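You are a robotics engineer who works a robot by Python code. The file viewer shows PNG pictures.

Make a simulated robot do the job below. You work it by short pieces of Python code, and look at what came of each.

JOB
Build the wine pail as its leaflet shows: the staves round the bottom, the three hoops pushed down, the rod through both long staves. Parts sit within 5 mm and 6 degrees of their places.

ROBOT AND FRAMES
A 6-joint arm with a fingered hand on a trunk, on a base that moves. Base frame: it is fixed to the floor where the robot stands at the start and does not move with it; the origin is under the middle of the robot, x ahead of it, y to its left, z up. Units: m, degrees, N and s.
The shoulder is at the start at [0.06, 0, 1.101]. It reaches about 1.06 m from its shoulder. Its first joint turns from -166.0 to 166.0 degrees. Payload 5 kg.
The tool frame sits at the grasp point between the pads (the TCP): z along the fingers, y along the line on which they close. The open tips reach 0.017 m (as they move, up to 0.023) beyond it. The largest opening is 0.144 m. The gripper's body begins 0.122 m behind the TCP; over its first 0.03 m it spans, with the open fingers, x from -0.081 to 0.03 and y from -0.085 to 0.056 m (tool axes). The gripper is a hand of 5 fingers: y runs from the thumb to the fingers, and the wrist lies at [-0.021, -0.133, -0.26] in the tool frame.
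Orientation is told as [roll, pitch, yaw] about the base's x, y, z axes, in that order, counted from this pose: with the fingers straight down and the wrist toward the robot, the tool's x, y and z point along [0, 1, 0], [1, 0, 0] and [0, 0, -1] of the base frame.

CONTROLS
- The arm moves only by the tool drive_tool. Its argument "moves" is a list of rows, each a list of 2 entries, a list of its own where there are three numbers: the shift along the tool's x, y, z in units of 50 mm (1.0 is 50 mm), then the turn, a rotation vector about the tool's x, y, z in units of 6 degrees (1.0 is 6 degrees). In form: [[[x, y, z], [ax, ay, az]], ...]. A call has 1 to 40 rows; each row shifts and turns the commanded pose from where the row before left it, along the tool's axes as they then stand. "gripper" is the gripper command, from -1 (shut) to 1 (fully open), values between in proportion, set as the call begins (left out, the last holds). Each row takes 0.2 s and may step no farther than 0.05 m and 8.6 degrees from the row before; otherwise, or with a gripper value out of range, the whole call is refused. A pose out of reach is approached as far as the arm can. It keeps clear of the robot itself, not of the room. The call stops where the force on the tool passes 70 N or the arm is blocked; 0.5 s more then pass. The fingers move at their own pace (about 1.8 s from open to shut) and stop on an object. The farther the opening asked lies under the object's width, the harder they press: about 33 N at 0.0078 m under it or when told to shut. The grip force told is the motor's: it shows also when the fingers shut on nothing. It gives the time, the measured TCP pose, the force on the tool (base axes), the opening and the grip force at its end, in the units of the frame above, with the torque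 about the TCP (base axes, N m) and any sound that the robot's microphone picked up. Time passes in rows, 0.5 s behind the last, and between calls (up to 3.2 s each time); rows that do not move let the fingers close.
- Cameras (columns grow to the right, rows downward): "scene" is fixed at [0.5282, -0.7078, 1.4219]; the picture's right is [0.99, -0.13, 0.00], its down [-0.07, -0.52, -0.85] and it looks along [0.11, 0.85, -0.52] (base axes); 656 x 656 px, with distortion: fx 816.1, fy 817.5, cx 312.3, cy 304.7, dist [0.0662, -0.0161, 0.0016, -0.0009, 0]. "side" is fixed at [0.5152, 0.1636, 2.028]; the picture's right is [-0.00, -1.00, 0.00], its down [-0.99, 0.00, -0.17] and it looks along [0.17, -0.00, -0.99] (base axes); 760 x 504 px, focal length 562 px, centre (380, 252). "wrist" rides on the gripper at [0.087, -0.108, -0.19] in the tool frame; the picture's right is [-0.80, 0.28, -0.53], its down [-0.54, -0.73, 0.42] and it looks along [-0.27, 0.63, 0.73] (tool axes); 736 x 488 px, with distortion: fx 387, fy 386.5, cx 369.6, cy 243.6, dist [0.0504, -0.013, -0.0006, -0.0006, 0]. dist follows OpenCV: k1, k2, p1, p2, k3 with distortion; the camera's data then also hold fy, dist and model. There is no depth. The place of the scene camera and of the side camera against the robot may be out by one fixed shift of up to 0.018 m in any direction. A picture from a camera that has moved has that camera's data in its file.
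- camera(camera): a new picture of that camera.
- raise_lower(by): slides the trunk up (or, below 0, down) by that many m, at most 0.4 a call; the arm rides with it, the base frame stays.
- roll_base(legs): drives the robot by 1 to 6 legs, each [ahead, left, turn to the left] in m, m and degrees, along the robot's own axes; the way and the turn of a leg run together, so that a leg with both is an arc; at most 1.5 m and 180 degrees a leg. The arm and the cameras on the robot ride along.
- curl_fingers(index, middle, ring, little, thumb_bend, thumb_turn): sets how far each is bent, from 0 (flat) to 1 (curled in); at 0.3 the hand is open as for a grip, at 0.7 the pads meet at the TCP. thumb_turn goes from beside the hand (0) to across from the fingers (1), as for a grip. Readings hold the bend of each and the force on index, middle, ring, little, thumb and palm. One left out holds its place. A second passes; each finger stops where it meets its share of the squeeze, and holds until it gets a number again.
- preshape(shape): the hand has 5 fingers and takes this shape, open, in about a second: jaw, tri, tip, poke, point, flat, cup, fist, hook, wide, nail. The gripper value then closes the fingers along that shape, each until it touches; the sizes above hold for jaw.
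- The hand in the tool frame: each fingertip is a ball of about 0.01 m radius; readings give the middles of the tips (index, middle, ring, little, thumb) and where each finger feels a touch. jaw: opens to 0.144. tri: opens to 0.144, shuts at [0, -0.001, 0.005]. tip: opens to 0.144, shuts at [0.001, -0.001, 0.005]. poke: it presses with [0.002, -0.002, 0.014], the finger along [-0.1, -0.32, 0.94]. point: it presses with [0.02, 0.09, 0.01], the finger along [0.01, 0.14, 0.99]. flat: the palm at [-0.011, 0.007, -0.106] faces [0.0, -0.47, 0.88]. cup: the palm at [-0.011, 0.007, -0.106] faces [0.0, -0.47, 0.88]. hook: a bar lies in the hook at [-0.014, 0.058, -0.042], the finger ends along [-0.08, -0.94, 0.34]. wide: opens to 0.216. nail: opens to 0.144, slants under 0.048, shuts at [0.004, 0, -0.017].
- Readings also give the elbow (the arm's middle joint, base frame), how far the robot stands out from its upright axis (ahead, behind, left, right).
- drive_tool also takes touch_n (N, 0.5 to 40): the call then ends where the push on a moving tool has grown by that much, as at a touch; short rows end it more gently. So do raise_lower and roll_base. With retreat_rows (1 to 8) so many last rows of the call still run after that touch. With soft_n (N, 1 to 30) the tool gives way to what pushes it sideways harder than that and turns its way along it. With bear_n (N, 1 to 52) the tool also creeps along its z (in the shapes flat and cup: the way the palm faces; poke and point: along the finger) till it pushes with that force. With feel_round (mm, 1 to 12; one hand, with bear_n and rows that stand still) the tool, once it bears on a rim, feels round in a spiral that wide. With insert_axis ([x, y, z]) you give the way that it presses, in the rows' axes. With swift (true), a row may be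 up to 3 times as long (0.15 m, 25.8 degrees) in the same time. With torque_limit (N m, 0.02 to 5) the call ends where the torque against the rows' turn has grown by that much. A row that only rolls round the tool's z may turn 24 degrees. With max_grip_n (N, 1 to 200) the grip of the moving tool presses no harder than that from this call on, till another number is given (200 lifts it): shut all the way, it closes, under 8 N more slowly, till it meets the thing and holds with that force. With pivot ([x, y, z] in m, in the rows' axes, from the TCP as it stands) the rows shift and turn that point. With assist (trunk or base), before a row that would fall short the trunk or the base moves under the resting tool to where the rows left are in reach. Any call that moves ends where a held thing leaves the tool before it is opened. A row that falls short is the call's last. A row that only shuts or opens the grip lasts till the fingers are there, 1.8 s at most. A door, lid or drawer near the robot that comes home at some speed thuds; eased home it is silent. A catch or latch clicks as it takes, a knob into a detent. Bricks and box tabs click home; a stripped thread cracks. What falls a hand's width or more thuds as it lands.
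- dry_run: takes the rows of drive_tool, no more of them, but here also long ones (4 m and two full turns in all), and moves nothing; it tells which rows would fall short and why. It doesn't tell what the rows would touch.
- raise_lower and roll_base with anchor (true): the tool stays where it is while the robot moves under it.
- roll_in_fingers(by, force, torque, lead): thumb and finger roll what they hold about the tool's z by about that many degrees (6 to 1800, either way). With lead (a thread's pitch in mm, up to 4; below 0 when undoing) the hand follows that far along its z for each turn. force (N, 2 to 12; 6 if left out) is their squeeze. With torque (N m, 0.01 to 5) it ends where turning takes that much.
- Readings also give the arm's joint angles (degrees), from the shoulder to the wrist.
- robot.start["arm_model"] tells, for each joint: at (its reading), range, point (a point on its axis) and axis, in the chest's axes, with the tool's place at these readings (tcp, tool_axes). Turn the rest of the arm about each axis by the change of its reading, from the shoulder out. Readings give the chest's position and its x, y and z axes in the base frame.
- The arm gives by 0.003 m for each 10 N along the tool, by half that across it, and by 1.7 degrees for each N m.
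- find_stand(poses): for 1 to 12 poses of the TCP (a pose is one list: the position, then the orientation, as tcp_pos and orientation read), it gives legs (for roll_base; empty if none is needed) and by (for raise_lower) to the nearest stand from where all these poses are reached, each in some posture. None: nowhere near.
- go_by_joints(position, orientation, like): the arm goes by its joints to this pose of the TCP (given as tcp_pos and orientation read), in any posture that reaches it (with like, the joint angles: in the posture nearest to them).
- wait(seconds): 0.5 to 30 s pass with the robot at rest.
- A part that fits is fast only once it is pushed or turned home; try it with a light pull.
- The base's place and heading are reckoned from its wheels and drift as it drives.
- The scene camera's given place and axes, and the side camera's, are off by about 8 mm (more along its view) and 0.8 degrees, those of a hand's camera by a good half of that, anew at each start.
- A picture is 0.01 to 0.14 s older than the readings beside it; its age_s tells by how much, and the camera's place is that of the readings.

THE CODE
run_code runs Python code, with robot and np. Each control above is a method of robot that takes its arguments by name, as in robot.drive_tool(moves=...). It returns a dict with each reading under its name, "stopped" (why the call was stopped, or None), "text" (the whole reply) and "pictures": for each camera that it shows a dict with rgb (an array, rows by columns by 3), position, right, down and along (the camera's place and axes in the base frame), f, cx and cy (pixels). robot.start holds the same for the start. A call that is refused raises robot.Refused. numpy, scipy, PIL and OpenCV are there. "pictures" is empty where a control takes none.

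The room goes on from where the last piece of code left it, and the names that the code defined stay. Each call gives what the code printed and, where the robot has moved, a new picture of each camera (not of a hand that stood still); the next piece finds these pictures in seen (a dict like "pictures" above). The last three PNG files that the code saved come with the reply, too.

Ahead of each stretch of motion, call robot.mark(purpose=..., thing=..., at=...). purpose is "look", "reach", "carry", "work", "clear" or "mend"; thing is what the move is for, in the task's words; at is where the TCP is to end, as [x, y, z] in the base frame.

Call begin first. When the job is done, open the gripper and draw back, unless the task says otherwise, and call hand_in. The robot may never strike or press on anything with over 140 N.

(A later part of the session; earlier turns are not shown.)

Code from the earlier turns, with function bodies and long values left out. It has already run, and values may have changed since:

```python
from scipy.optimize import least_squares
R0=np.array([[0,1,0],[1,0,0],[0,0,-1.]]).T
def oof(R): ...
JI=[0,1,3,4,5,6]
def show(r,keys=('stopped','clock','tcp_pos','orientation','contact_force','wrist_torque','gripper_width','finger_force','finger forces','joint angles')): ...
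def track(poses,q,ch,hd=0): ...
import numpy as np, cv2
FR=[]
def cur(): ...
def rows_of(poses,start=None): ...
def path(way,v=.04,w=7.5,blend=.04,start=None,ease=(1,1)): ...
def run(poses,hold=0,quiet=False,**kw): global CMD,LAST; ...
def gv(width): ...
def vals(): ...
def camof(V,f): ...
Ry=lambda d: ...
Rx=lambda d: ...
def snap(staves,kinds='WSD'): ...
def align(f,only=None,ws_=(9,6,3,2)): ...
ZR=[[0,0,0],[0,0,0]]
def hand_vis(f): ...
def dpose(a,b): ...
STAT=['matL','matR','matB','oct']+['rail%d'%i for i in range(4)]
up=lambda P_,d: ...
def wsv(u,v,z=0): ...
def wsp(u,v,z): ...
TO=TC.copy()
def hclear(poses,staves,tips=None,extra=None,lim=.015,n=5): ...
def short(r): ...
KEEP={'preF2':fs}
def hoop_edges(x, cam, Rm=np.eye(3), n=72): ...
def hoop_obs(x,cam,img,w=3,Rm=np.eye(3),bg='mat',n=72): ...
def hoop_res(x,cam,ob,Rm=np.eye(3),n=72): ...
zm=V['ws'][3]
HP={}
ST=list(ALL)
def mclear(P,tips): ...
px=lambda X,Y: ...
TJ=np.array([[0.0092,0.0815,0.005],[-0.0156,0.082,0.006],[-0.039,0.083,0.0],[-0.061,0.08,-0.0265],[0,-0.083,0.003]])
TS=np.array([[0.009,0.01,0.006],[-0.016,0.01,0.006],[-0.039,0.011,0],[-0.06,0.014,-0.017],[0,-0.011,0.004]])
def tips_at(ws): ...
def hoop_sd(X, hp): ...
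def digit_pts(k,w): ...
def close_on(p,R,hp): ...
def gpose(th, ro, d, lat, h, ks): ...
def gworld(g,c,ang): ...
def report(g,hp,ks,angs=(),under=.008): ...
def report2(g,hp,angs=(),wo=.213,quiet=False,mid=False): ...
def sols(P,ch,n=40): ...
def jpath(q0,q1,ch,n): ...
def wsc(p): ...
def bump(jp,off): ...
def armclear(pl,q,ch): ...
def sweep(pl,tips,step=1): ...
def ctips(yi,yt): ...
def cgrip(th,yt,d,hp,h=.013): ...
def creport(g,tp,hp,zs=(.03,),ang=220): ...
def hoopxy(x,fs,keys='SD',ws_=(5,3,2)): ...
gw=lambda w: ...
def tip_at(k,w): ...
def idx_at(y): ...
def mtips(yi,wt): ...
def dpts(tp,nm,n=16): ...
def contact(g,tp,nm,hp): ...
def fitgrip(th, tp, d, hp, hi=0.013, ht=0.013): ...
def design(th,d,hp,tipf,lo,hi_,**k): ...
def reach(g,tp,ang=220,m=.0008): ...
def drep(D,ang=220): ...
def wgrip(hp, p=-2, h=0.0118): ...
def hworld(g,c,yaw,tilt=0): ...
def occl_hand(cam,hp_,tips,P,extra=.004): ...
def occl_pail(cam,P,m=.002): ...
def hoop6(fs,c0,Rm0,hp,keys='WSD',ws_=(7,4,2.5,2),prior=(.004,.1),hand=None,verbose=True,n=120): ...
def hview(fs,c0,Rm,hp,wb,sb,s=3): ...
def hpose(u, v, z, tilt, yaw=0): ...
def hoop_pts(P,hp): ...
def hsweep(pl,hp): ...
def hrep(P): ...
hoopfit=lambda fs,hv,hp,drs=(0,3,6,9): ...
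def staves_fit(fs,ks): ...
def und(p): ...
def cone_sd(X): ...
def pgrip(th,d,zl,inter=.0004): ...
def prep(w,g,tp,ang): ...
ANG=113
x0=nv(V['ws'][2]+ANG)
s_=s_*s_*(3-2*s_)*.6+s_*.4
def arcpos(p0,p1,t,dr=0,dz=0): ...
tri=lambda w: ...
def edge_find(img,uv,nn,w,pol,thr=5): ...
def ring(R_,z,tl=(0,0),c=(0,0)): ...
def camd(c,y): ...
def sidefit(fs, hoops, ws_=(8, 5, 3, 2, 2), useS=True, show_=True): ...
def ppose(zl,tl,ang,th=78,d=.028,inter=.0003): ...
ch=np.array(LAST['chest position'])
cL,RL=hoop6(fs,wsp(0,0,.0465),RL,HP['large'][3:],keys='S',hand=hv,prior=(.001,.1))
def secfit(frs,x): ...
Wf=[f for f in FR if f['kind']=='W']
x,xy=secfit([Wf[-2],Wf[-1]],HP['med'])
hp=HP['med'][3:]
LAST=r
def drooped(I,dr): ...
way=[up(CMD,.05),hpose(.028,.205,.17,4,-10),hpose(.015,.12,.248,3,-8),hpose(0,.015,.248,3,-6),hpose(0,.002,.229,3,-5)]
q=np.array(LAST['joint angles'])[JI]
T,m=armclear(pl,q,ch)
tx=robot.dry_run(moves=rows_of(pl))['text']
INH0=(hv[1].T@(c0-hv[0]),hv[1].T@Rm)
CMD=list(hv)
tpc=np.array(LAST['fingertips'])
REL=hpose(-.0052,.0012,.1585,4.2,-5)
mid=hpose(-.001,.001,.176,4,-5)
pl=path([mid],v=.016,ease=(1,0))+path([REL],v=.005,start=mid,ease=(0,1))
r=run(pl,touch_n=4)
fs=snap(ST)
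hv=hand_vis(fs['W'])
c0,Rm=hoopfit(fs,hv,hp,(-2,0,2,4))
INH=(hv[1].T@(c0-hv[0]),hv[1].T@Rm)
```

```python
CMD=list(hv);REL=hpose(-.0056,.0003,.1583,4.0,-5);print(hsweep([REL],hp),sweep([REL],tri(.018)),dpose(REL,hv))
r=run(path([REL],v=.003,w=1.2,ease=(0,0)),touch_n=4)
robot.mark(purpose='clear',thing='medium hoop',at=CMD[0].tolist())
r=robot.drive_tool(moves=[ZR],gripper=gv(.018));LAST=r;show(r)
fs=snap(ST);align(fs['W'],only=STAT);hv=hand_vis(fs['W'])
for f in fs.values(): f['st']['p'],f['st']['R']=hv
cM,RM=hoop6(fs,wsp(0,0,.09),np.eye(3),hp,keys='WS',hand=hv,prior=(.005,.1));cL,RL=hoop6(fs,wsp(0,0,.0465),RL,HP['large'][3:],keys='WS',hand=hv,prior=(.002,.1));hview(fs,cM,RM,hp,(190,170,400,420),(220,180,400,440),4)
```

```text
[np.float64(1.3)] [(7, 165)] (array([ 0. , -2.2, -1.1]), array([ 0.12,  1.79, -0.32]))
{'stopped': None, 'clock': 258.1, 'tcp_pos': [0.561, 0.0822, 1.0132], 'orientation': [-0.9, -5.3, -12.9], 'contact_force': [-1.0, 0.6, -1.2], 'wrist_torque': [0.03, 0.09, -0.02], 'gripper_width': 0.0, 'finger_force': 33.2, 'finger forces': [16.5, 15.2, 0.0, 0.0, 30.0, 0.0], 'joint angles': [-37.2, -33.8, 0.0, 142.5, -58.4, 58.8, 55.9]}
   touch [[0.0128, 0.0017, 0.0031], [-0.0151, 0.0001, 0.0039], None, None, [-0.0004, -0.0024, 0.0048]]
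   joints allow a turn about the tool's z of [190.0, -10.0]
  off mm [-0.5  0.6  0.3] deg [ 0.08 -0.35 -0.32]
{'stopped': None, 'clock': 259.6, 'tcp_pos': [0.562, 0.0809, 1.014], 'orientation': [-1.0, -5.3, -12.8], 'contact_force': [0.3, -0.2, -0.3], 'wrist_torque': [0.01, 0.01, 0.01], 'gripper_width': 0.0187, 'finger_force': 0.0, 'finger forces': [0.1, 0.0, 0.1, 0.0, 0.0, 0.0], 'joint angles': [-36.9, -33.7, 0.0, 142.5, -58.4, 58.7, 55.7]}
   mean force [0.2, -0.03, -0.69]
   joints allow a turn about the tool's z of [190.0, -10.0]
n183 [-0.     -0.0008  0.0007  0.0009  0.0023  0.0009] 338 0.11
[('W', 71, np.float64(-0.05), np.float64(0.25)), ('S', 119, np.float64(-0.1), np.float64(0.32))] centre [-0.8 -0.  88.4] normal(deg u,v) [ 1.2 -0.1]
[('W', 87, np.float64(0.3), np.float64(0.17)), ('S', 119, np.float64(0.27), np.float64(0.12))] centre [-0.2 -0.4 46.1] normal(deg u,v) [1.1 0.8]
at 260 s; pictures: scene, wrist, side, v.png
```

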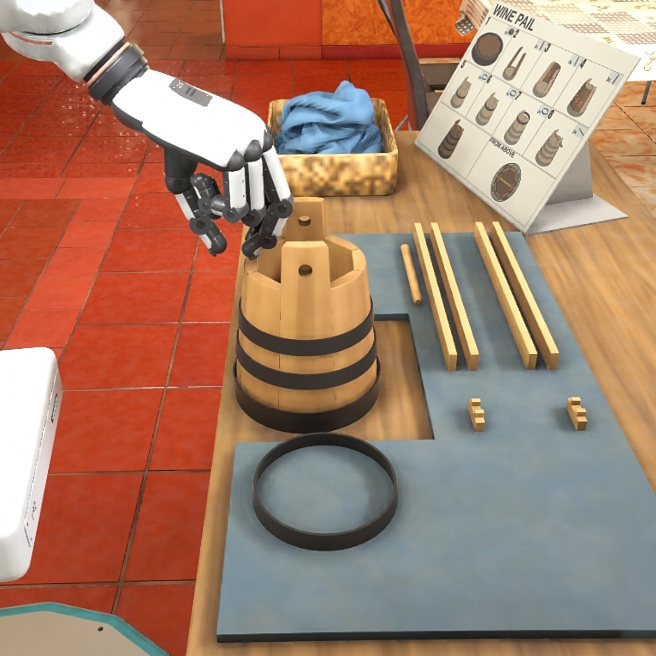

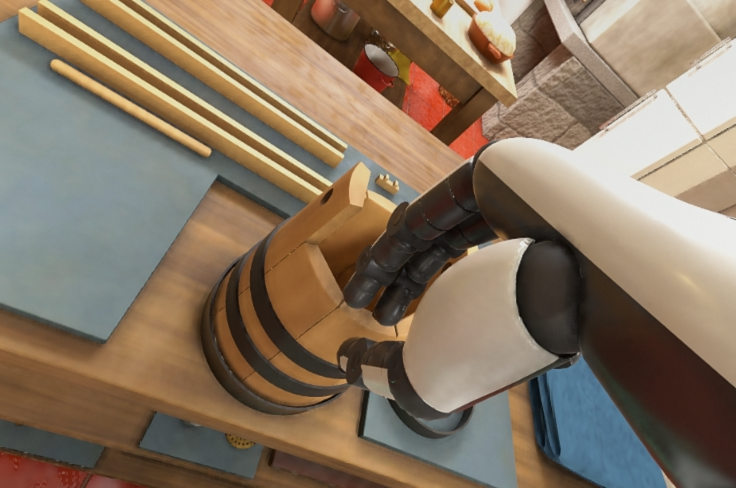

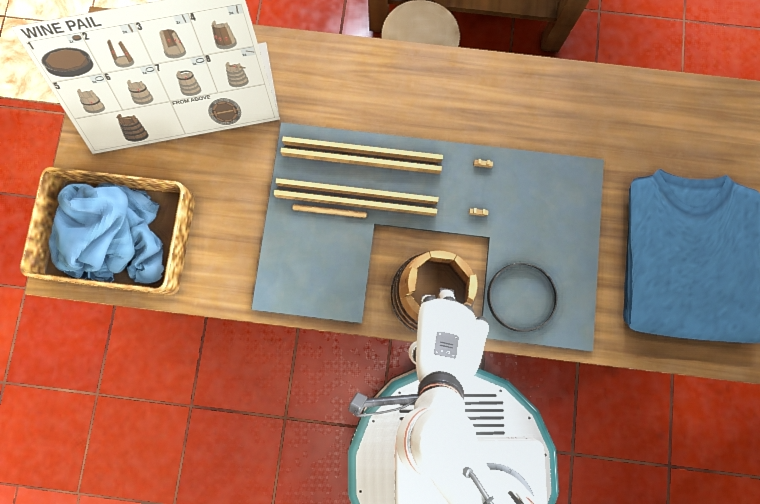

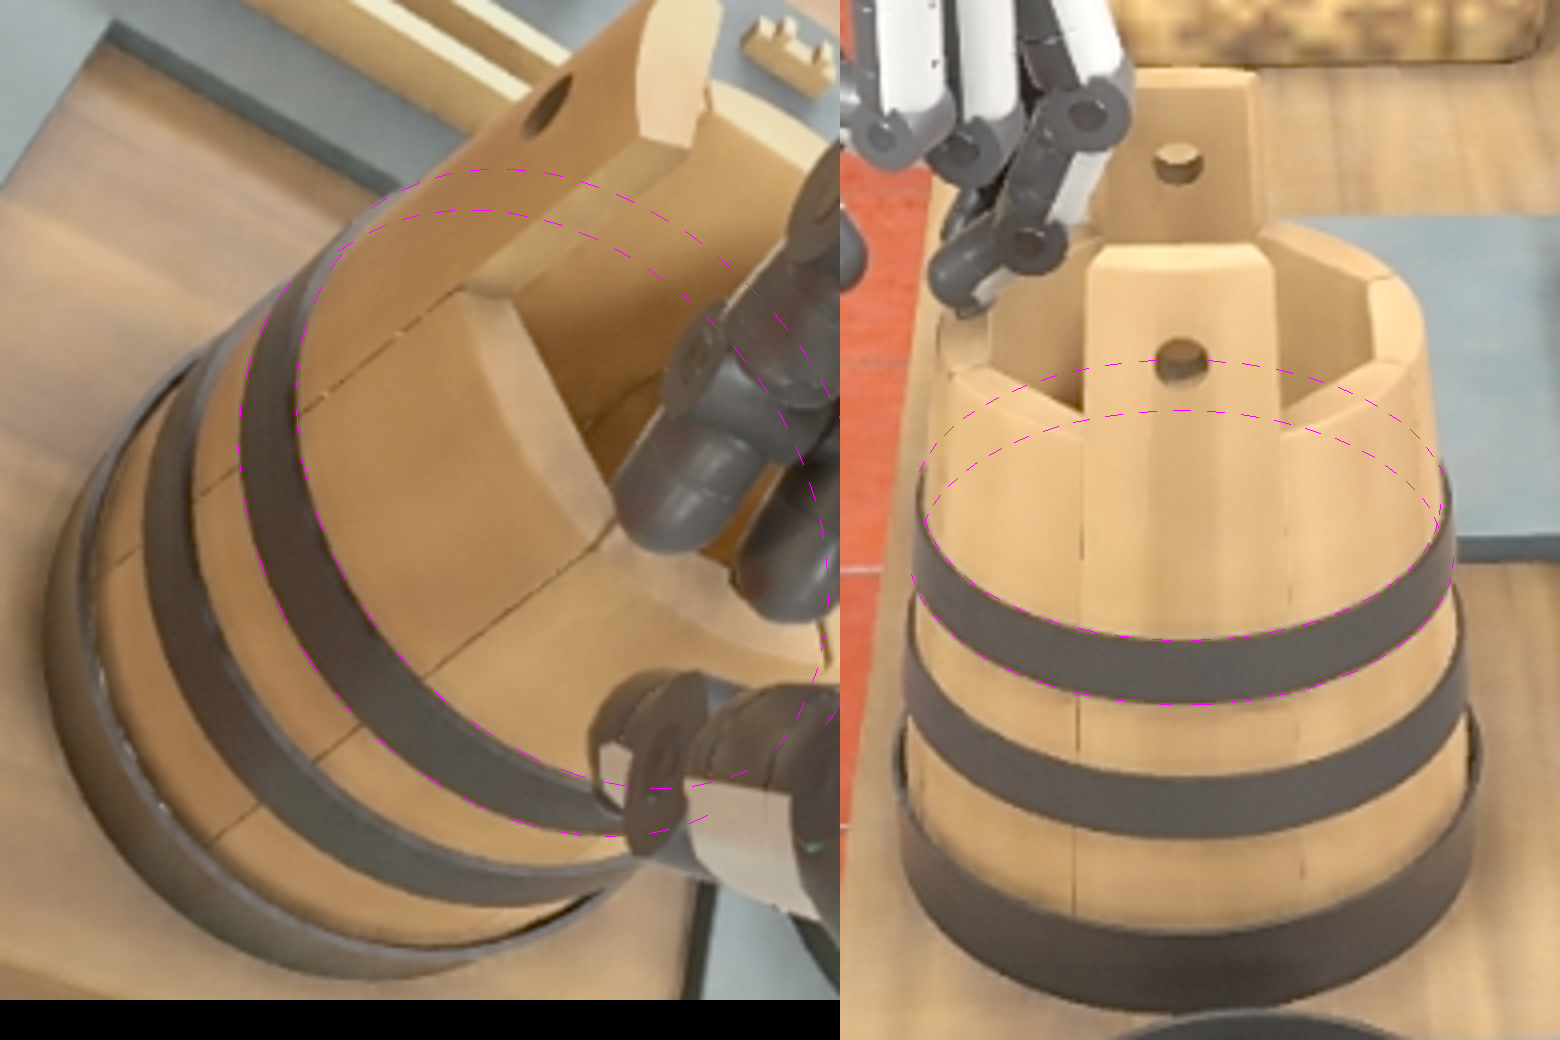

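```python
KEEP['Mdrop']=fs
HZ={'large':np.array([.0463,.02,.012]),'med':np.array([.0884,.02,0.])}
wP,PU,tpP=ppose(.1052,HZ['med'][1:]*.7,ANG,inter=.0005);print(wP,[wsc(PU[0]+PU[1]@t).round(4) for t in tpP[[0,4]]])
preP=(PU[0]+x0*.05+[0,0,.028],PU[1])
q=np.array(LAST['joint angles'])[JI];ch=np.array(LAST['chest position']);CMD=list(hv)
w1=(CMD[0]+wsv(-.018,.014,.04),CMD[1]);q1=track([w1],q,ch)[0][:6];qB=[s for s in sols(preP,ch,10) if s[4]>0][0][:6];jp=jpath(q1,qB,ch,30)
w_=[w1]+[(arcpos(w1[0],preP[0],t,.08,.035),R) for (p,R),t in zip(jp,s_)];w_[-1]=preP
pl=path(w_,v=.028,w=8,blend=.02);T,m=armclear(pl,q,ch);print(len(pl),m,T[:,2].max())
sw_=[sweep([P],tri(min(.018+.016*(i+1),.144)))[0][0] for i,P in enumerate(pl)];print(sw_,[s[0] for s in sweep(pl,tri(.144))],sweep([preP],TJ),sweep([preP],tips_at([.144,.144,.03,.03,.144])))
tx=robot.dry_run(moves=rows_of(pl))['text'];assert 'every row is in reach' in tx and min(sw_[1:])>=14
```

```text
0.13160367209216037 [array([0.0588, 0.0554, 0.1122]), array([-0.0815, -0.0042,  0.1141])]
14 176 141.65267706917834
[17, 20, 29, 36, 42, 45, 48, 52, 56, 55, 50, 42, 36, 33] [15, 11, 7, 11, 25, 34, 44, 52, 56, 55, 50, 42, 36, 33] [(33, 68)] [(4, 68)]
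at 260 s; pictures: scene, wrist, side
```

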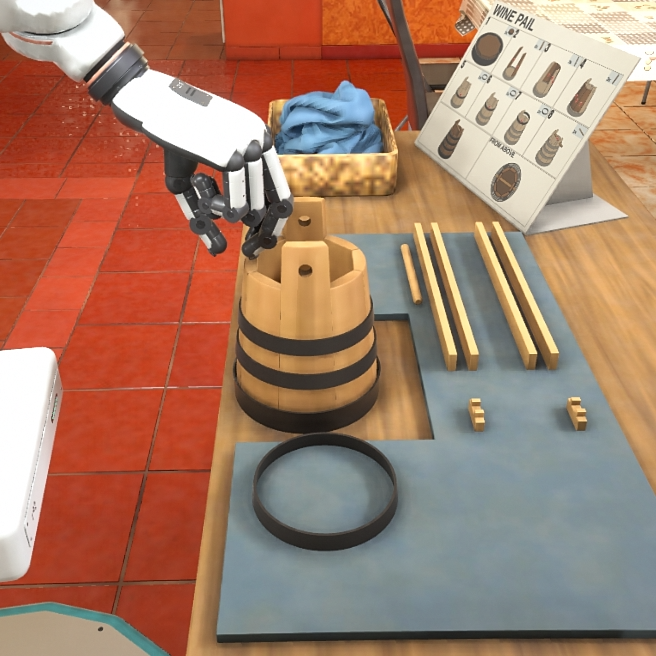

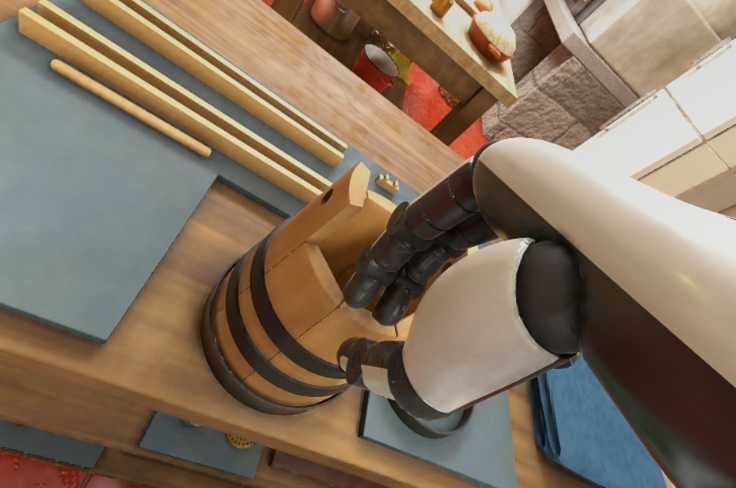

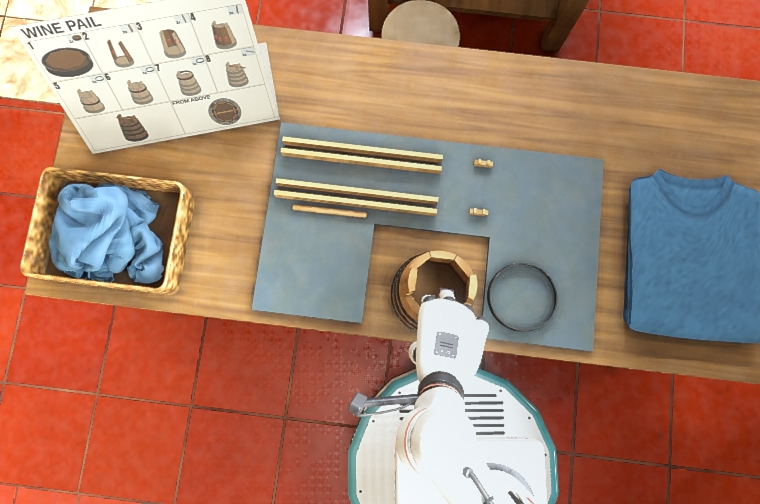

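```python
preP=(PU[0]+x0*.06+[0,0,.028],PU[1]);w_=[w1]+[(arcpos(w1[0],preP[0],t,.075,.035),R) for (p,R),t in zip(jp,s_)];w_[-1]=preP
pl=path(w_,v=.028,w=8,blend=.02);sw_=[sweep([P],tri(min(.018+.016*(i+1),.144)))[0][0] for i,P in enumerate(pl)];assert min(sw_[1:])>=14
robot.mark(purpose='reach',thing='medium hoop',at=PU[0].tolist())
r=run(pl,gripper=1.0,quiet=True);assert not r['stopped'] and not short(r)
r=robot.preshape(shape='jaw');LAST=r
fs=snap(ST);HZ,hv=sidefit(fs,HZ,ws_=(6,4,2,2),show_=False);print(dpose(hv,CMD),dpose(hv,cur()))
assert np.linalg.norm(hv[0]-CMD[0])<.005
CMD=list(hv);mid=(PU[0]+x0*.014+[0,0,.024],PU[1]);hov=up(PU,.013)
pl=path([mid,hov],v=.012,w=1.5,blend=.01);print(sweep(pl,tips_at(wP+.001)))
r=run(pl,touch_n=4,gripper=gv(wP+.0005));print(r['fingertips'])
fs=snap(ST);HZ,hv=sidefit(fs,HZ,ws_=(5,3,2,2));print(dpose(hv,CMD),dpose(hv,cur()))
tpn=np.array(r['fingertips']);X=(hv[0]+tpn@hv[1].T-wsp(0,0,0));print('wall gaps',((cone_sd(X)-[.0096,.0096,.0096,.009,.0105])*1e3).round(1),'z',(X[:,2]*1e3).round(1))
```

```text
cam corr [ 1.9 -1.3  1.1] [ 0.2  -0.06  0.  ] pan bottom -9.4 [(63, -0.03), (61, 0.2), (50, 0.27), (65, 0.22), (13, -0.75), (65, -0.13), (73, 0.33), (73, 0.35), (73, -0.03), (73, 0.11), (24, -0.03), (27, 0.35)]
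large z 46.9 tilt u,v [ 1.4 -0.1]
med z 89.2 tilt u,v [ 0.9 -0.8]
(array([-0.8, -1.2,  0.5]), array([0.07, 0.54, 0.11])) (array([ 0.1, -0.7,  1.3]), array([0.15, 0.05, 0.04]))
[(31, 70), (25, 68), (18, 67), (11, 65), (6, 61), (3, 56), (1, 53)]
{'stopped': None, 'clock': 270.2, 'tcp_pos': [0.6272, 0.0898, 0.9634], 'orientation': [-78.0, -2.6, 15.4], 'contact_force': [0.0, -1.3, 0.1], 'wrist_torque': [0.01, 0.02, 0.0], 'gripper_width': 0.1313, 'finger_force': 0.0, 'finger forces': [0.0, 0.1, 0.1, 0.1, 0.0, 0.1], 'joint angles': [-57.8, 18.8, 0.0, 129.7, -114.4, 103.3, 35.8]}
   joints allow a turn about the tool's z of [60.0, -160.0]
  off mm [-0.5 -0.3 -0.1] deg [-0.38  0.1  -0.04]
[[0.009, 0.0762, 0.0061], [-0.015, 0.0776, 0.0062], [-0.0394, 0.0778, 0.0009], [-0.0616, 0.0763, -0.0239], [-0.0006, -0.0779, 0.0035]]
cam corr [ 0.6 -0.1  2.1] [0.26 0.06 0.03] pan bottom -9.4 [(59, 0.0), (55, 0.25), (45, 0.2), (61, 0.25), (39, -1.66), (58, -0.19), (73, 0.33), (73, 0.38), (73, -0.01), (73, 0.07), (13, -0.25), (22, 0.02)]
large z 46.9 tilt u,v [ 1.5 -0.1]
med z 89.1 tilt u,v [ 0.9 -0.7]
(array([ 0.1, -1.1,  0.1]), array([ 0.02,  0.16, -0.06])) (array([ 0.7, -0.8,  0.1]), array([ 0.39,  0.06, -0.01]))
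wall gaps [ 0.9  2.4  4.4 12.8  1.8] z [125.  148.5 173.4 200.4 127.8]
at 270 s; pictures: scene, wrist, side, v.png
```

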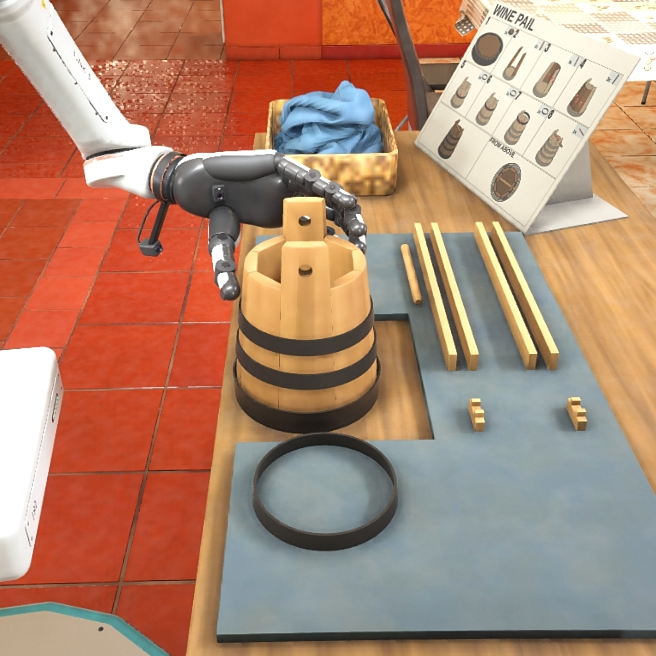

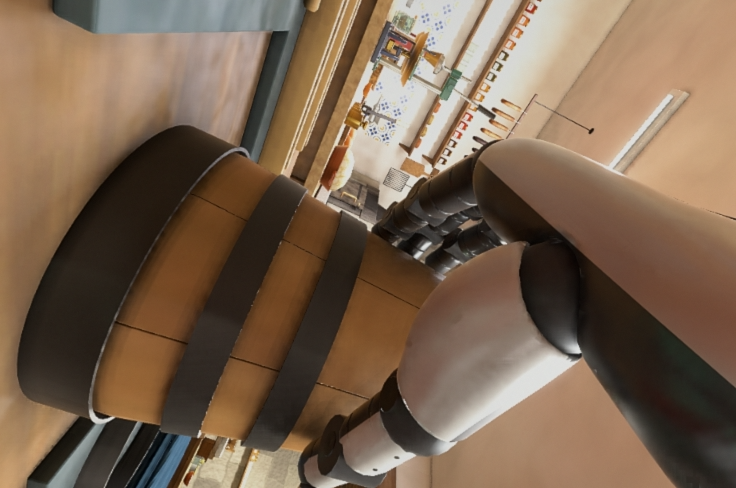

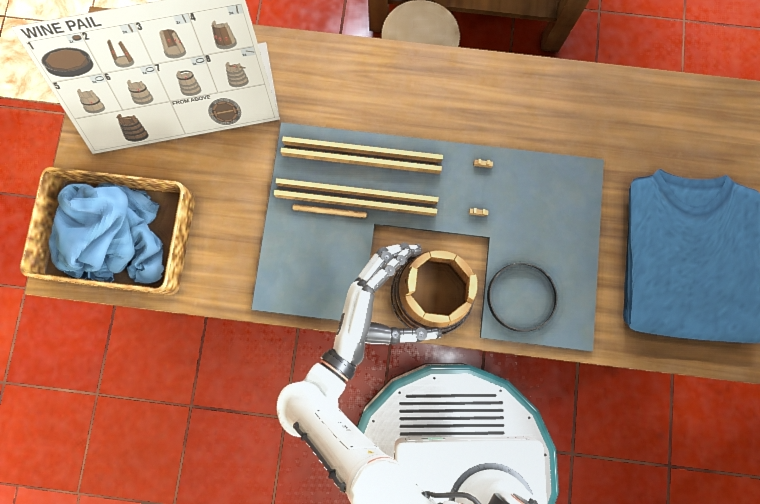

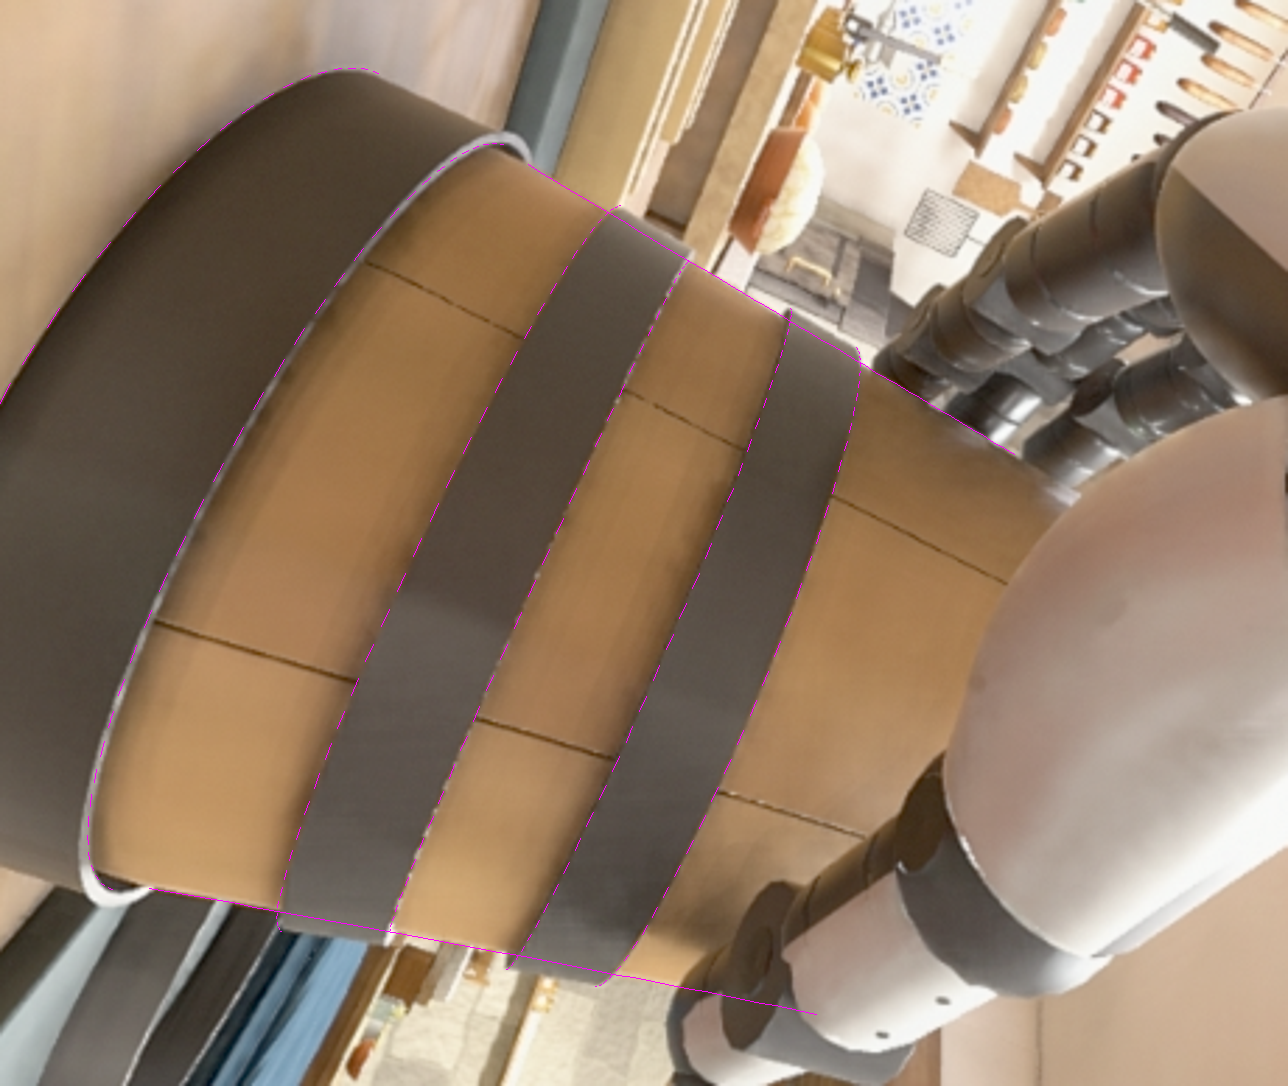

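```python
HP['med'][5]=.018;HP['small'][5]=.018
CMD=list(hv);sh=-x0*.0008+hv[1][:,1]*.0003
e1=(hv[0]+sh+[0,0,-.009],hv[1]);e2=(hv[0]+sh+[0,0,-.019],hv[1])
robot.mark(purpose='work',thing='medium hoop',at=up(e2,.003)[0].tolist())
pl=path([e1],v=.0045,ease=(1,0))+path([e2],v=.0014,start=e1,ease=(0,0))
r=run(pl,hold=2,touch_n=7);print(r['fingertips'])
fs=snap(ST);HZ,hv=sidefit(fs,HZ,ws_=(5,3,2,2));print(dpose(hv,CMD),dpose(hv,cur()))
tpn=np.array(r['fingertips']);X=(hv[0]+tpn@hv[1].T-wsp(0,0,0));print('wall gaps',((cone_sd(X)-.01)*1e3).round(1),'z',(X[:,2]*1e3).round(1))
xS=hoopxy(HP['small'],fs,'SD',(3,2));print(wsc(xS[:3]),wsc(HP['small'][:3]))
hs=HP['small'][3:];gW=wgrip(hs,-2,.0128)
for yaw in (-40,-20,0,20,40,60,90):
    A=hworld(gW,xS[:3],yaw);print(yaw,[s.round(2) for s in sols(A,ch,10) if s[4]>0],sweep([A,up(A,.1)],TO))
```

```text
{'stopped': "stopped in row 12: the force on the tool changed by as much as was asked; the commanded pose now lies on the row's line, as far along as the tool got", 'clock': 273.1, 'tcp_pos': [0.6277, 0.0884, 0.9476], 'orientation': [-78.1, -2.5, 15.5], 'contact_force': [1.0, 1.8, 5.1], 'wrist_torque': [-0.09, 0.16, 0.02], 'gripper_width': 0.1313, 'finger_force': 8.3, 'finger forces': [4.0, 1.7, 0.5, 0.1, 6.8, 0.0], 'joint angles': [-57.7, 21.1, 0.0, 129.5, -114.3, 102.6, 37.8]}
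   touch [[0.0112, 0.0702, 0.0075], [-0.0161, 0.0665, 0.0085], [-0.0384, 0.0652, 0.003], None, [0.0039, -0.0706, 0.0076]]
   joints allow a turn about the tool's z of [60.0, -160.0]
   stopped in row 12 the force on the tool changed by as much as was asked; the commanded pose now lies on the row's line, as far along as the tool got
  off mm [-0.7  0.1  3.1] deg [-0.52  0.01  0.11]
[[0.0079, 0.0759, 0.0053], [-0.0158, 0.0741, 0.006], [-0.0392, 0.0739, -0.0002], [-0.061, 0.0703, -0.0218], [-0.0015, -0.0764, 0.0045]]
cam corr [ 0.5 -1.9  1.6] [0.15 0.15 0.01] pan bottom -9.6 [(59, -0.02), (58, 0.12), (32, 0.06), (61, -0.02), (54, -0.32), (40, -0.62), (73, 0.24), (73, 0.4), (73, 0.13), (73, 0.2), (13, -0.11), (20, 0.11)]
large z 46.9 tilt u,v [ 1.4 -0.1]
med z 88.4 tilt u,v [ 0.3 -0.4]
(array([1.3, 1. , 0.1]), array([ 0.18,  0.31, -0.03])) (array([1.3, 1. , 0.1]), array([ 0.18,  0.31, -0.03]))
wall gaps [-0.3 -1.8  0.2  5.4 -2.2] z [110.  132.9 157.  182.7 113.3]
[ 0.0164 -0.1879  0.    ] [ 0.0163 -0.1878  0.    ]
-40 [array([-12.51, -11.83, 151.94, -75.87,  43.1 , 101.66,   0.08])] [(18, 2), (54, 102)]
-20 [array([  1.79, -20.68, 158.97, -75.87,  19.44,  85.88,   0.03])] [(54, 2), (81, 102)]
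0 [array([ 21.64, -20.71, 158.99,  65.24,  10.98, -81.49,   0.02])] [(83, 2), (94, 102)]
20 [array([  36.  ,  -11.89,  151.99,   60.28,   35.05, -116.52,    0.06])] [(93, 2), (104, 102)]
40 [array([  41.65,   -0.9 ,  141.02,   44.99,   52.47, -133.15,    0.1 ])] [(102, 2), (113, 102)]
60 [array([  41.69,    9.39,  128.49,   30.29,   66.76, -145.24,    0.13])] [(110, 2), (122, 102)]
90 [array([  36.4 ,   22.68,  109.57,   10.12,   86.38, -162.35,    0.13])] [(105, 2), (117, 102)]
at 273 s; pictures: scene, wrist, side, v.png
```

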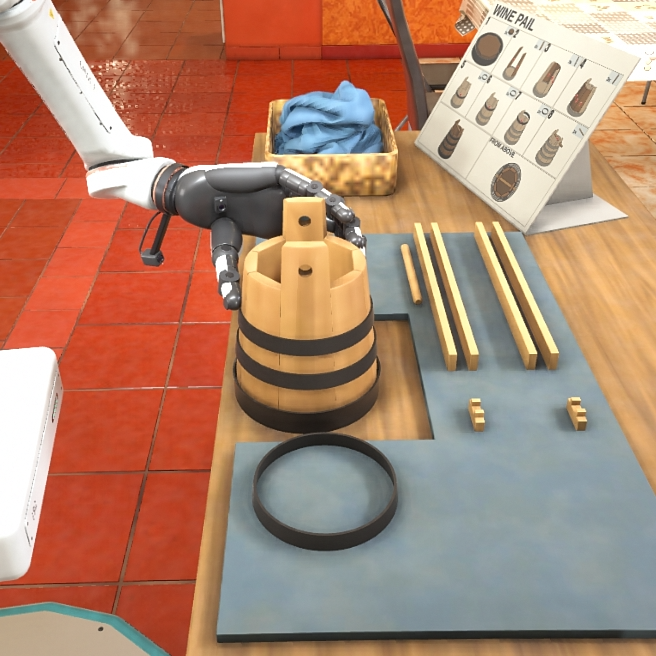

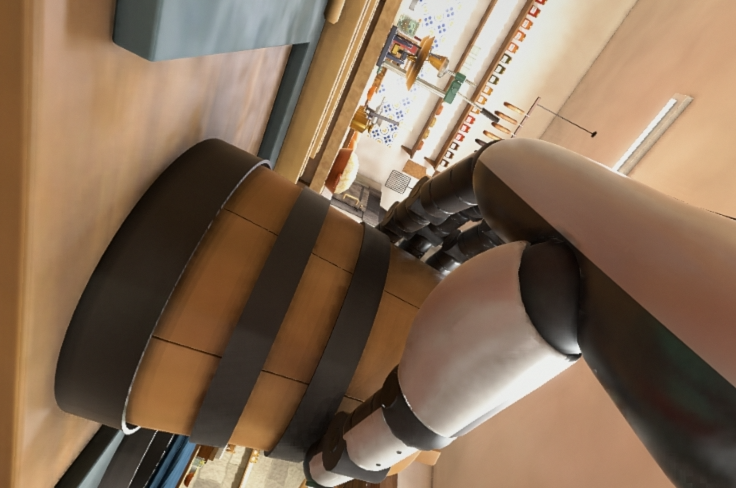

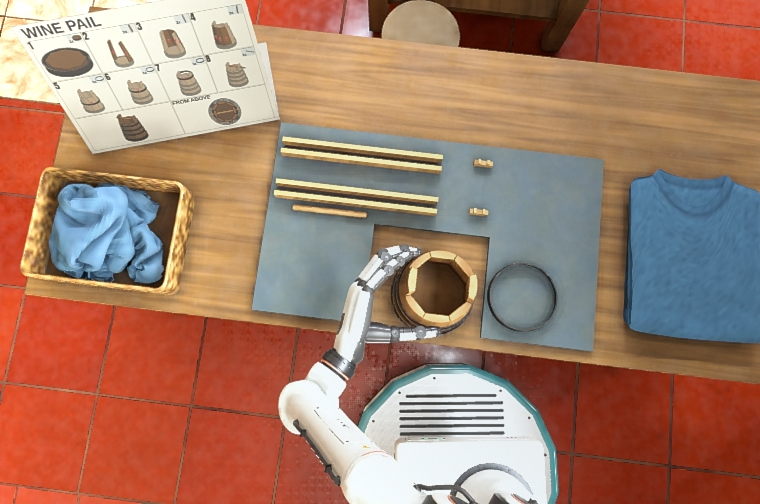

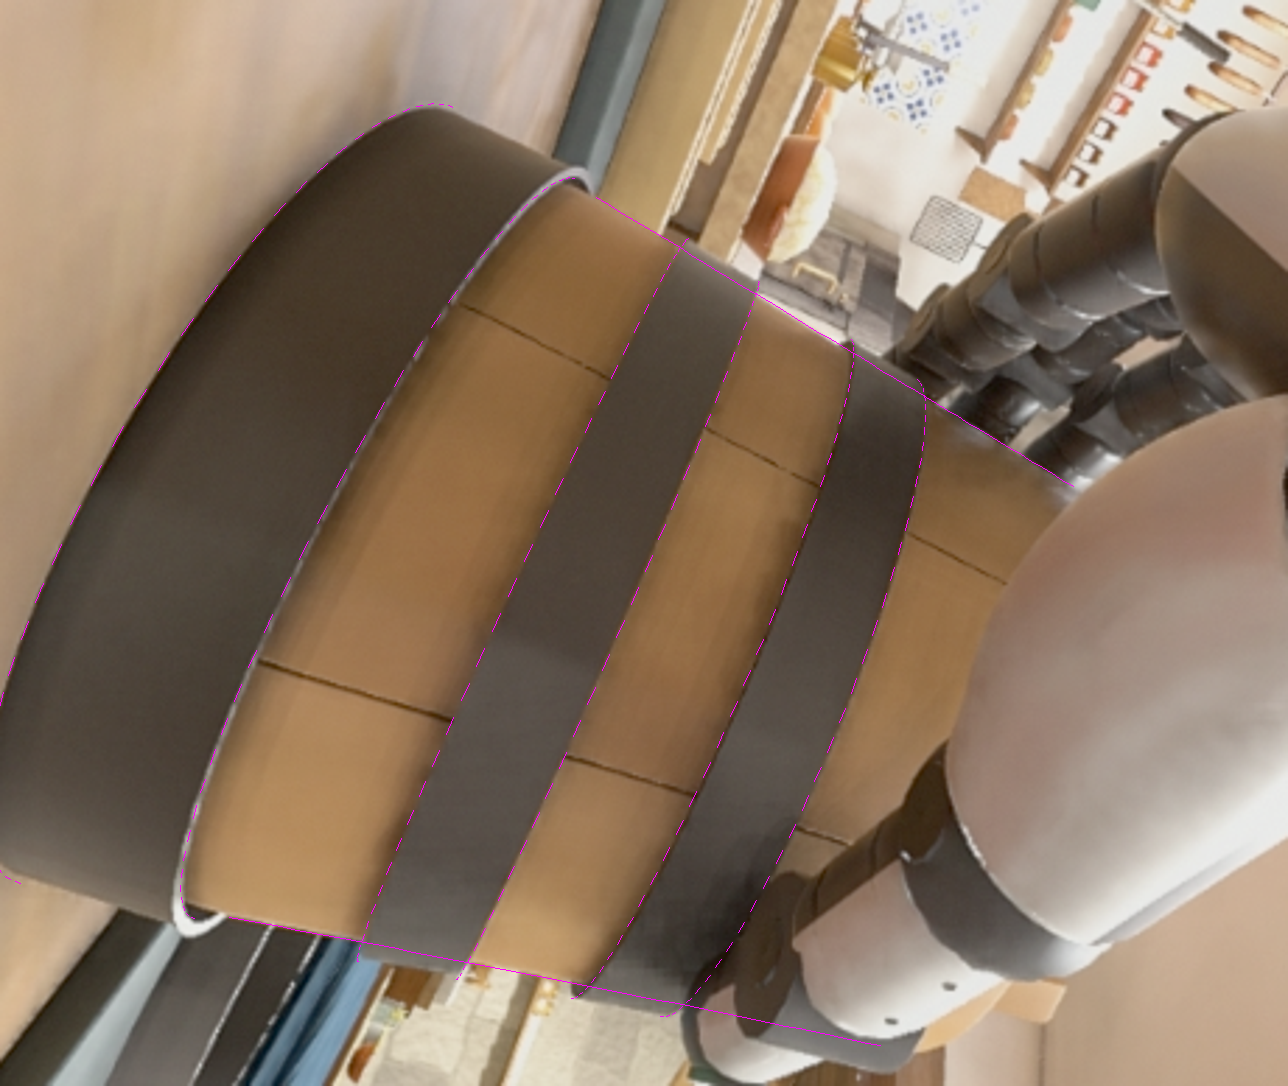

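```python
def fgrip(hp,p=3,h=.0128):
    R=Ry(p)@R0;rm=hp[0]-hp[1]/2+hp[3]*(1-h/hp[2]);return np.array([rm,0,h])-R@np.array([0,-.002,.0048]),R
gF=fgrip(hs);q=np.array(LAST['joint angles'])[JI]
for yaw in (-40,-30,-20,-10,10):
    A=hworld(gF,xS[:3],yaw);S_=[s for s in sols(A,ch,10) if s[4]>0];print(yaw,[s.round(2) for s in S_],sweep([A,up(A,.1)],TO),armclear([A],S_[0][:6],ch)[1])
for yaw in (-20,-5,10):
    B=hworld(gF,wsp(0,0,.16),yaw);print(yaw,[s.round(2) for s in sols(B,ch,10) if s[4]>0]);hclear([B,B],ST,tpc,lim=.03)
```

```text
-40 [array([ 10.11,   3.68, 133.57, -62.3 ,  28.34,  77.77,   0.05])] [(20, 1), (93, 101)] 79
-30 [array([ 11.52,   3.51, 133.78, -57.05,  21.06,  67.06,   0.04])] [(12, 1), (88, 101)] 84
-20 [array([ 12.93,   3.59, 133.68, -44.12,  14.51,  48.38,   0.03])] [(9, 1), (86, 101)] 89
-10 [array([ 14.29,   3.92, 133.28, -14.31,  10.44,  11.66,   0.02])] [(10, 1), (85, 101)] 92
10 [array([ 16.64,   5.27, 131.64,  41.  ,  17.22, -64.67,   0.03])] [(23, 1), (90, 101)] 95
-20 [array([-16.09,  -8.21, 120.57, -46.52,  54.13,  47.48,   0.1 ])]
  hand: [('F4', 'th', 4.5, 0.0), ('B2', 'th', 5.1, 0.0), ('B2', 'f1', 7.5, 0.0), ('F4', 'f0', 8.6, 0.0), ('F4', 'f1', 10.6, 0.0), ('B2', 'f0', 12.4, 0.0), ('B1', 'th', 26.9, 0.0)]
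-5 [array([-14.08,  -8.64, 120.99, -35.27,  45.32,  29.46,   0.08])]
  hand: [('F4', 'th', 4.5, 0.0), ('F4', 'f1', 7.2, 0.0), ('F4', 'f0', 8.5, 0.0), ('B2', 'f1', 9.4, 0.0), ('B2', 'th', 12.6, 0.0), ('B4', 'f0', 21.1, 0.0), ('B4', 'th', 22.1, 0.0), ('B2', 'f0', 26.7, 0.0)]
10 [array([-12.03,  -8.41, 120.77, -19.78,  39.93,   5.54,   0.07])]
  hand: [('F4', 'th', 4.4, 0.0), ('F4', 'f1', 7.1, 0.0), ('F4', 'f0', 8.2, 0.0), ('B4', 'f0', 8.9, 0.0), ('B4', 'th', 9.9, 0.0), ('B2', 'f1', 22.7, 0.0), ('B4', 'f1', 23.3, 0.0), ('B2', 'th', 25.2, 0.0)]
at 273 s; pictures: none, as the robot has not moved
```

```python
for yaw in (-80,-70,-60,-50,20,30,45):
    A=hworld(gF,xS[:3],yaw);S_=[s for s in sols(A,ch,10) if s[4]>0];print(yaw,[s.round(2) for s in S_],[s[0] for s in sweep([A,up(A,.02),up(A,.05),up(A,.1)],TO)],armclear([A],S_[0][:6],ch)[1])
```

```text
-80 [array([  5.72,   6.59, 129.99, -62.44,  57.17, 100.29,   0.11])] [67, 78, 95, 123] 56
-70 [array([  6.55,   5.59, 131.24, -63.78,  50.31,  95.81,   0.1 ])] [67, 75, 89, 120] 61
-60 [array([  7.58,   4.75, 132.28, -64.48,  43.15,  90.88,   0.08])] [50, 59, 76, 109] 67
-50 [array([  8.78,   4.1 , 133.06, -64.23,  35.79,  85.12,   0.07])] [33, 45, 63, 100] 73
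20 [array([ 17.54,   6.21, 130.46,  46.16,  23.96, -81.95,   0.05])] [35, 39, 55, 95] 96
30 [array([ 18.23,   7.29, 129.1 ,  46.1 ,  31.02, -94.21,   0.06])] [49, 52, 66, 78] 96
45 [array([  18.81,    9.06,  126.83,   41.97,   41.54, -108.68,    0.08])] [39, 41, 45, 51] 95
at 273 s; pictures: none, as the robot has not moved
```

```python
A=hworld(gF,xS[:3],-52);preA=up(A,.04)
o1=(CMD[0]+x0*.008+[0,0,.014],CMD[1]);o2=(CMD[0]+x0*.085+[0,0,.06],CMD[1])
pl1=path([o1,o2],v=.024,blend=.012);print(sweep(pl1,TJ),sweep([o2],TS))
q1=track(pl1,q,ch)[-1][:6];qA=[s for s in sols(preA,ch,12) if s[4]>0][0][:6];jp=jpath(q1,qA,ch,30)
from scipy.interpolate import PchipInterpolator as PCH
kn=np.array([wsc(o2[0]),[-.015,.115,.245],[.035,.03,.285],[.07,-.09,.27],[.07,-.2,.19],wsc(preA[0])]);tt=np.r_[0,np.cumsum(np.linalg.norm(np.diff(kn,axis=0),axis=1))];cv=PCH(tt/tt[-1],kn)
w_=[(wsp(*cv(t)),R) for (p,R),t in zip(jp,np.minimum(s_,1))];w_[-1]=preA
pl2=path(w_,v=.038,w=8,blend=0,start=o2);T,m=armclear(pl2,q1,ch);print(len(pl2),m,T[::3].round(1));print([sweep([P],tri(max(.144-.014*i,.028)))[0] for i,P in enumerate(pl2)])
print(robot.dry_run(moves=rows_of(pl1+pl2))['text'])
```

```text
[(6, 43), (11, 54), (20, 64), (32, 74), (44, 84), (55, 92), (61, 96)] [(34, 96)]
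18 90 [[ -64.7   19.3  116.3 -111.6  112.5   19.9    0.     0.1]
 [ -54.8   14.   102.6 -104.5  112.5    8.5    0.     0.1]
 [ -39.6    6.1  103.3  -93.4  103.1   12.2    0.     0.1]
 [ -22.2   -0.1  106.9  -79.4   90.1   21.1    0.     0.1]
 [  -5.8   -3.4  115.6  -65.9   72.1   36.7    0.     0.1]
 [   5.8   -2.3  126.5  -57.4   50.9   62.     0.     0.1]]
[(66, 115), (69, 151), (65, 203), (58, 241), (59, 258), (66, 263), (71, 261), (58, 257), (56, 251), (64, 241), (75, 224), (86, 201), (93, 175), (99, 148), (83, 116), (70, 82), (63, 55), (59, 41)]
every row is in reach
fingertips at the last pose, as now bent (base frame): [[0.71, -0.25, 0.879], [0.689, -0.261, 0.878], [0.669, -0.272, 0.884], [0.649, -0.282, 0.906], [0.625, -0.124, 0.888]]
at 273 s; pictures: scene, wrist, side
```

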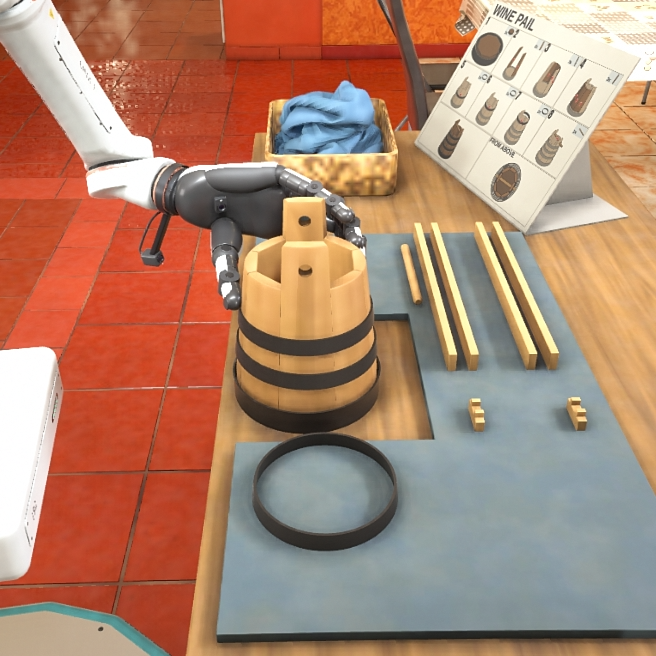

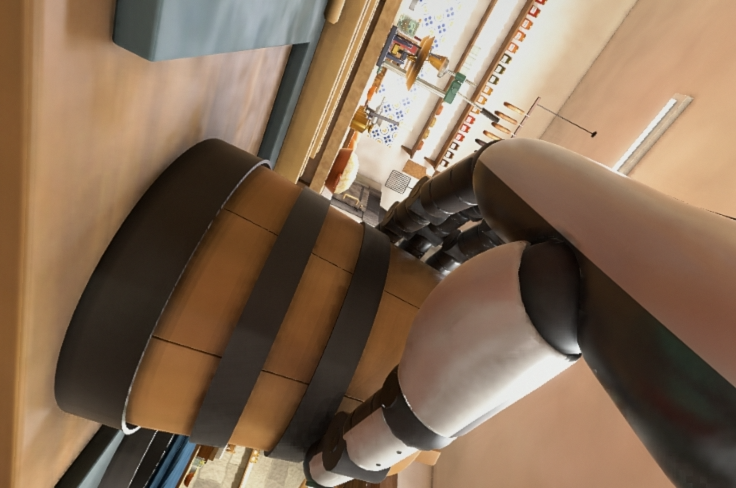

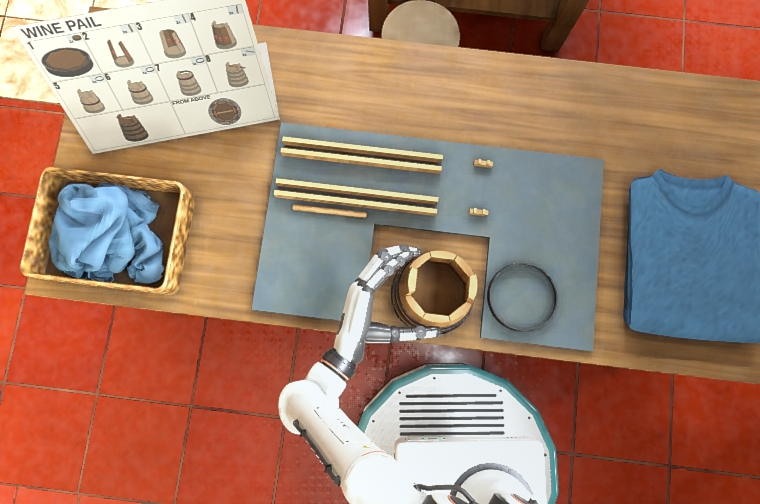

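```python
robot.mark(purpose='clear',thing='medium hoop',at=o2[0].tolist())
r=robot.drive_tool(moves=[ZR],gripper=1.0);LAST=r;print(r['finger forces'],r['gripper_width'])
r=run(pl1,quiet=True);assert not r['stopped']
robot.mark(purpose='reach',thing='small hoop',at=A[0].tolist())
r=robot.preshape(shape='tri');LAST=r
r=run(pl2,gripper=gv(.026));print(short(LAST),r['fingertips'])
fs=snap(ST);align(fs['W'],only=STAT);hv=hand_vis(fs['W']);print(dpose(hv,CMD),dpose(hv,cur()))
for f in fs.values(): f['st']['p'],f['st']['R']=hv
hp=hs;hview(fs,xS[:3],np.eye(3),hp,(200,160,520,480),(220,280,420,560))
cM,RM=hoop6(fs,wsp(0,0,.0884),np.eye(3),HP['med'][3:],keys='S',hand=hv,prior=(.001,.1))
```

```text
[0.0, 0.1, 0.0, 0.1, 0.1, 0.0] 0.1374
{'stopped': None, 'clock': 283.5, 'tcp_pos': [0.665, -0.1881, 0.8879], 'orientation': [0.0, 3.4, -59.5], 'contact_force': [0.6, -0.2, -0.2], 'wrist_torque': [0.01, 0.02, 0.02], 'gripper_width': 0.0246, 'finger_force': 0.0, 'finger forces': [0.0, 0.1, 0.0, 0.0, 0.1, 0.0], 'joint angles': [8.4, -0.3, 0.0, 131.0, -57.7, 41.9, 75.9]}
   joints allow a turn about the tool's z of [180.0, -20.0]
  off mm [ 1.2  2.  -1.5] deg [0.34 0.2  0.07]
[] [[0.0125, 0.023, 0.0055], [-0.0128, 0.0239, 0.0053], [-0.0355, -0.0097, -0.0774], [-0.0509, -0.0108, -0.0867], [-0.0001, -0.0244, 0.0041]]
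n195 [-0.0012 -0.0009  0.0006  0.0007  0.0002 -0.0011] 42 0.08
(array([ 0.6,  1.8, -2.1]), array([0.36, 0.1 , 0.03])) (array([-0.7, -0.2, -0.6]), array([ 0.02, -0.1 , -0.04]))
[('S', 28, np.float64(0.14), np.float64(0.11))] centre [-0.6 -0.2 88.3] normal(deg u,v) [ 1.5 -1.3]
at 284 s; pictures: scene, wrist, side, v.png
```

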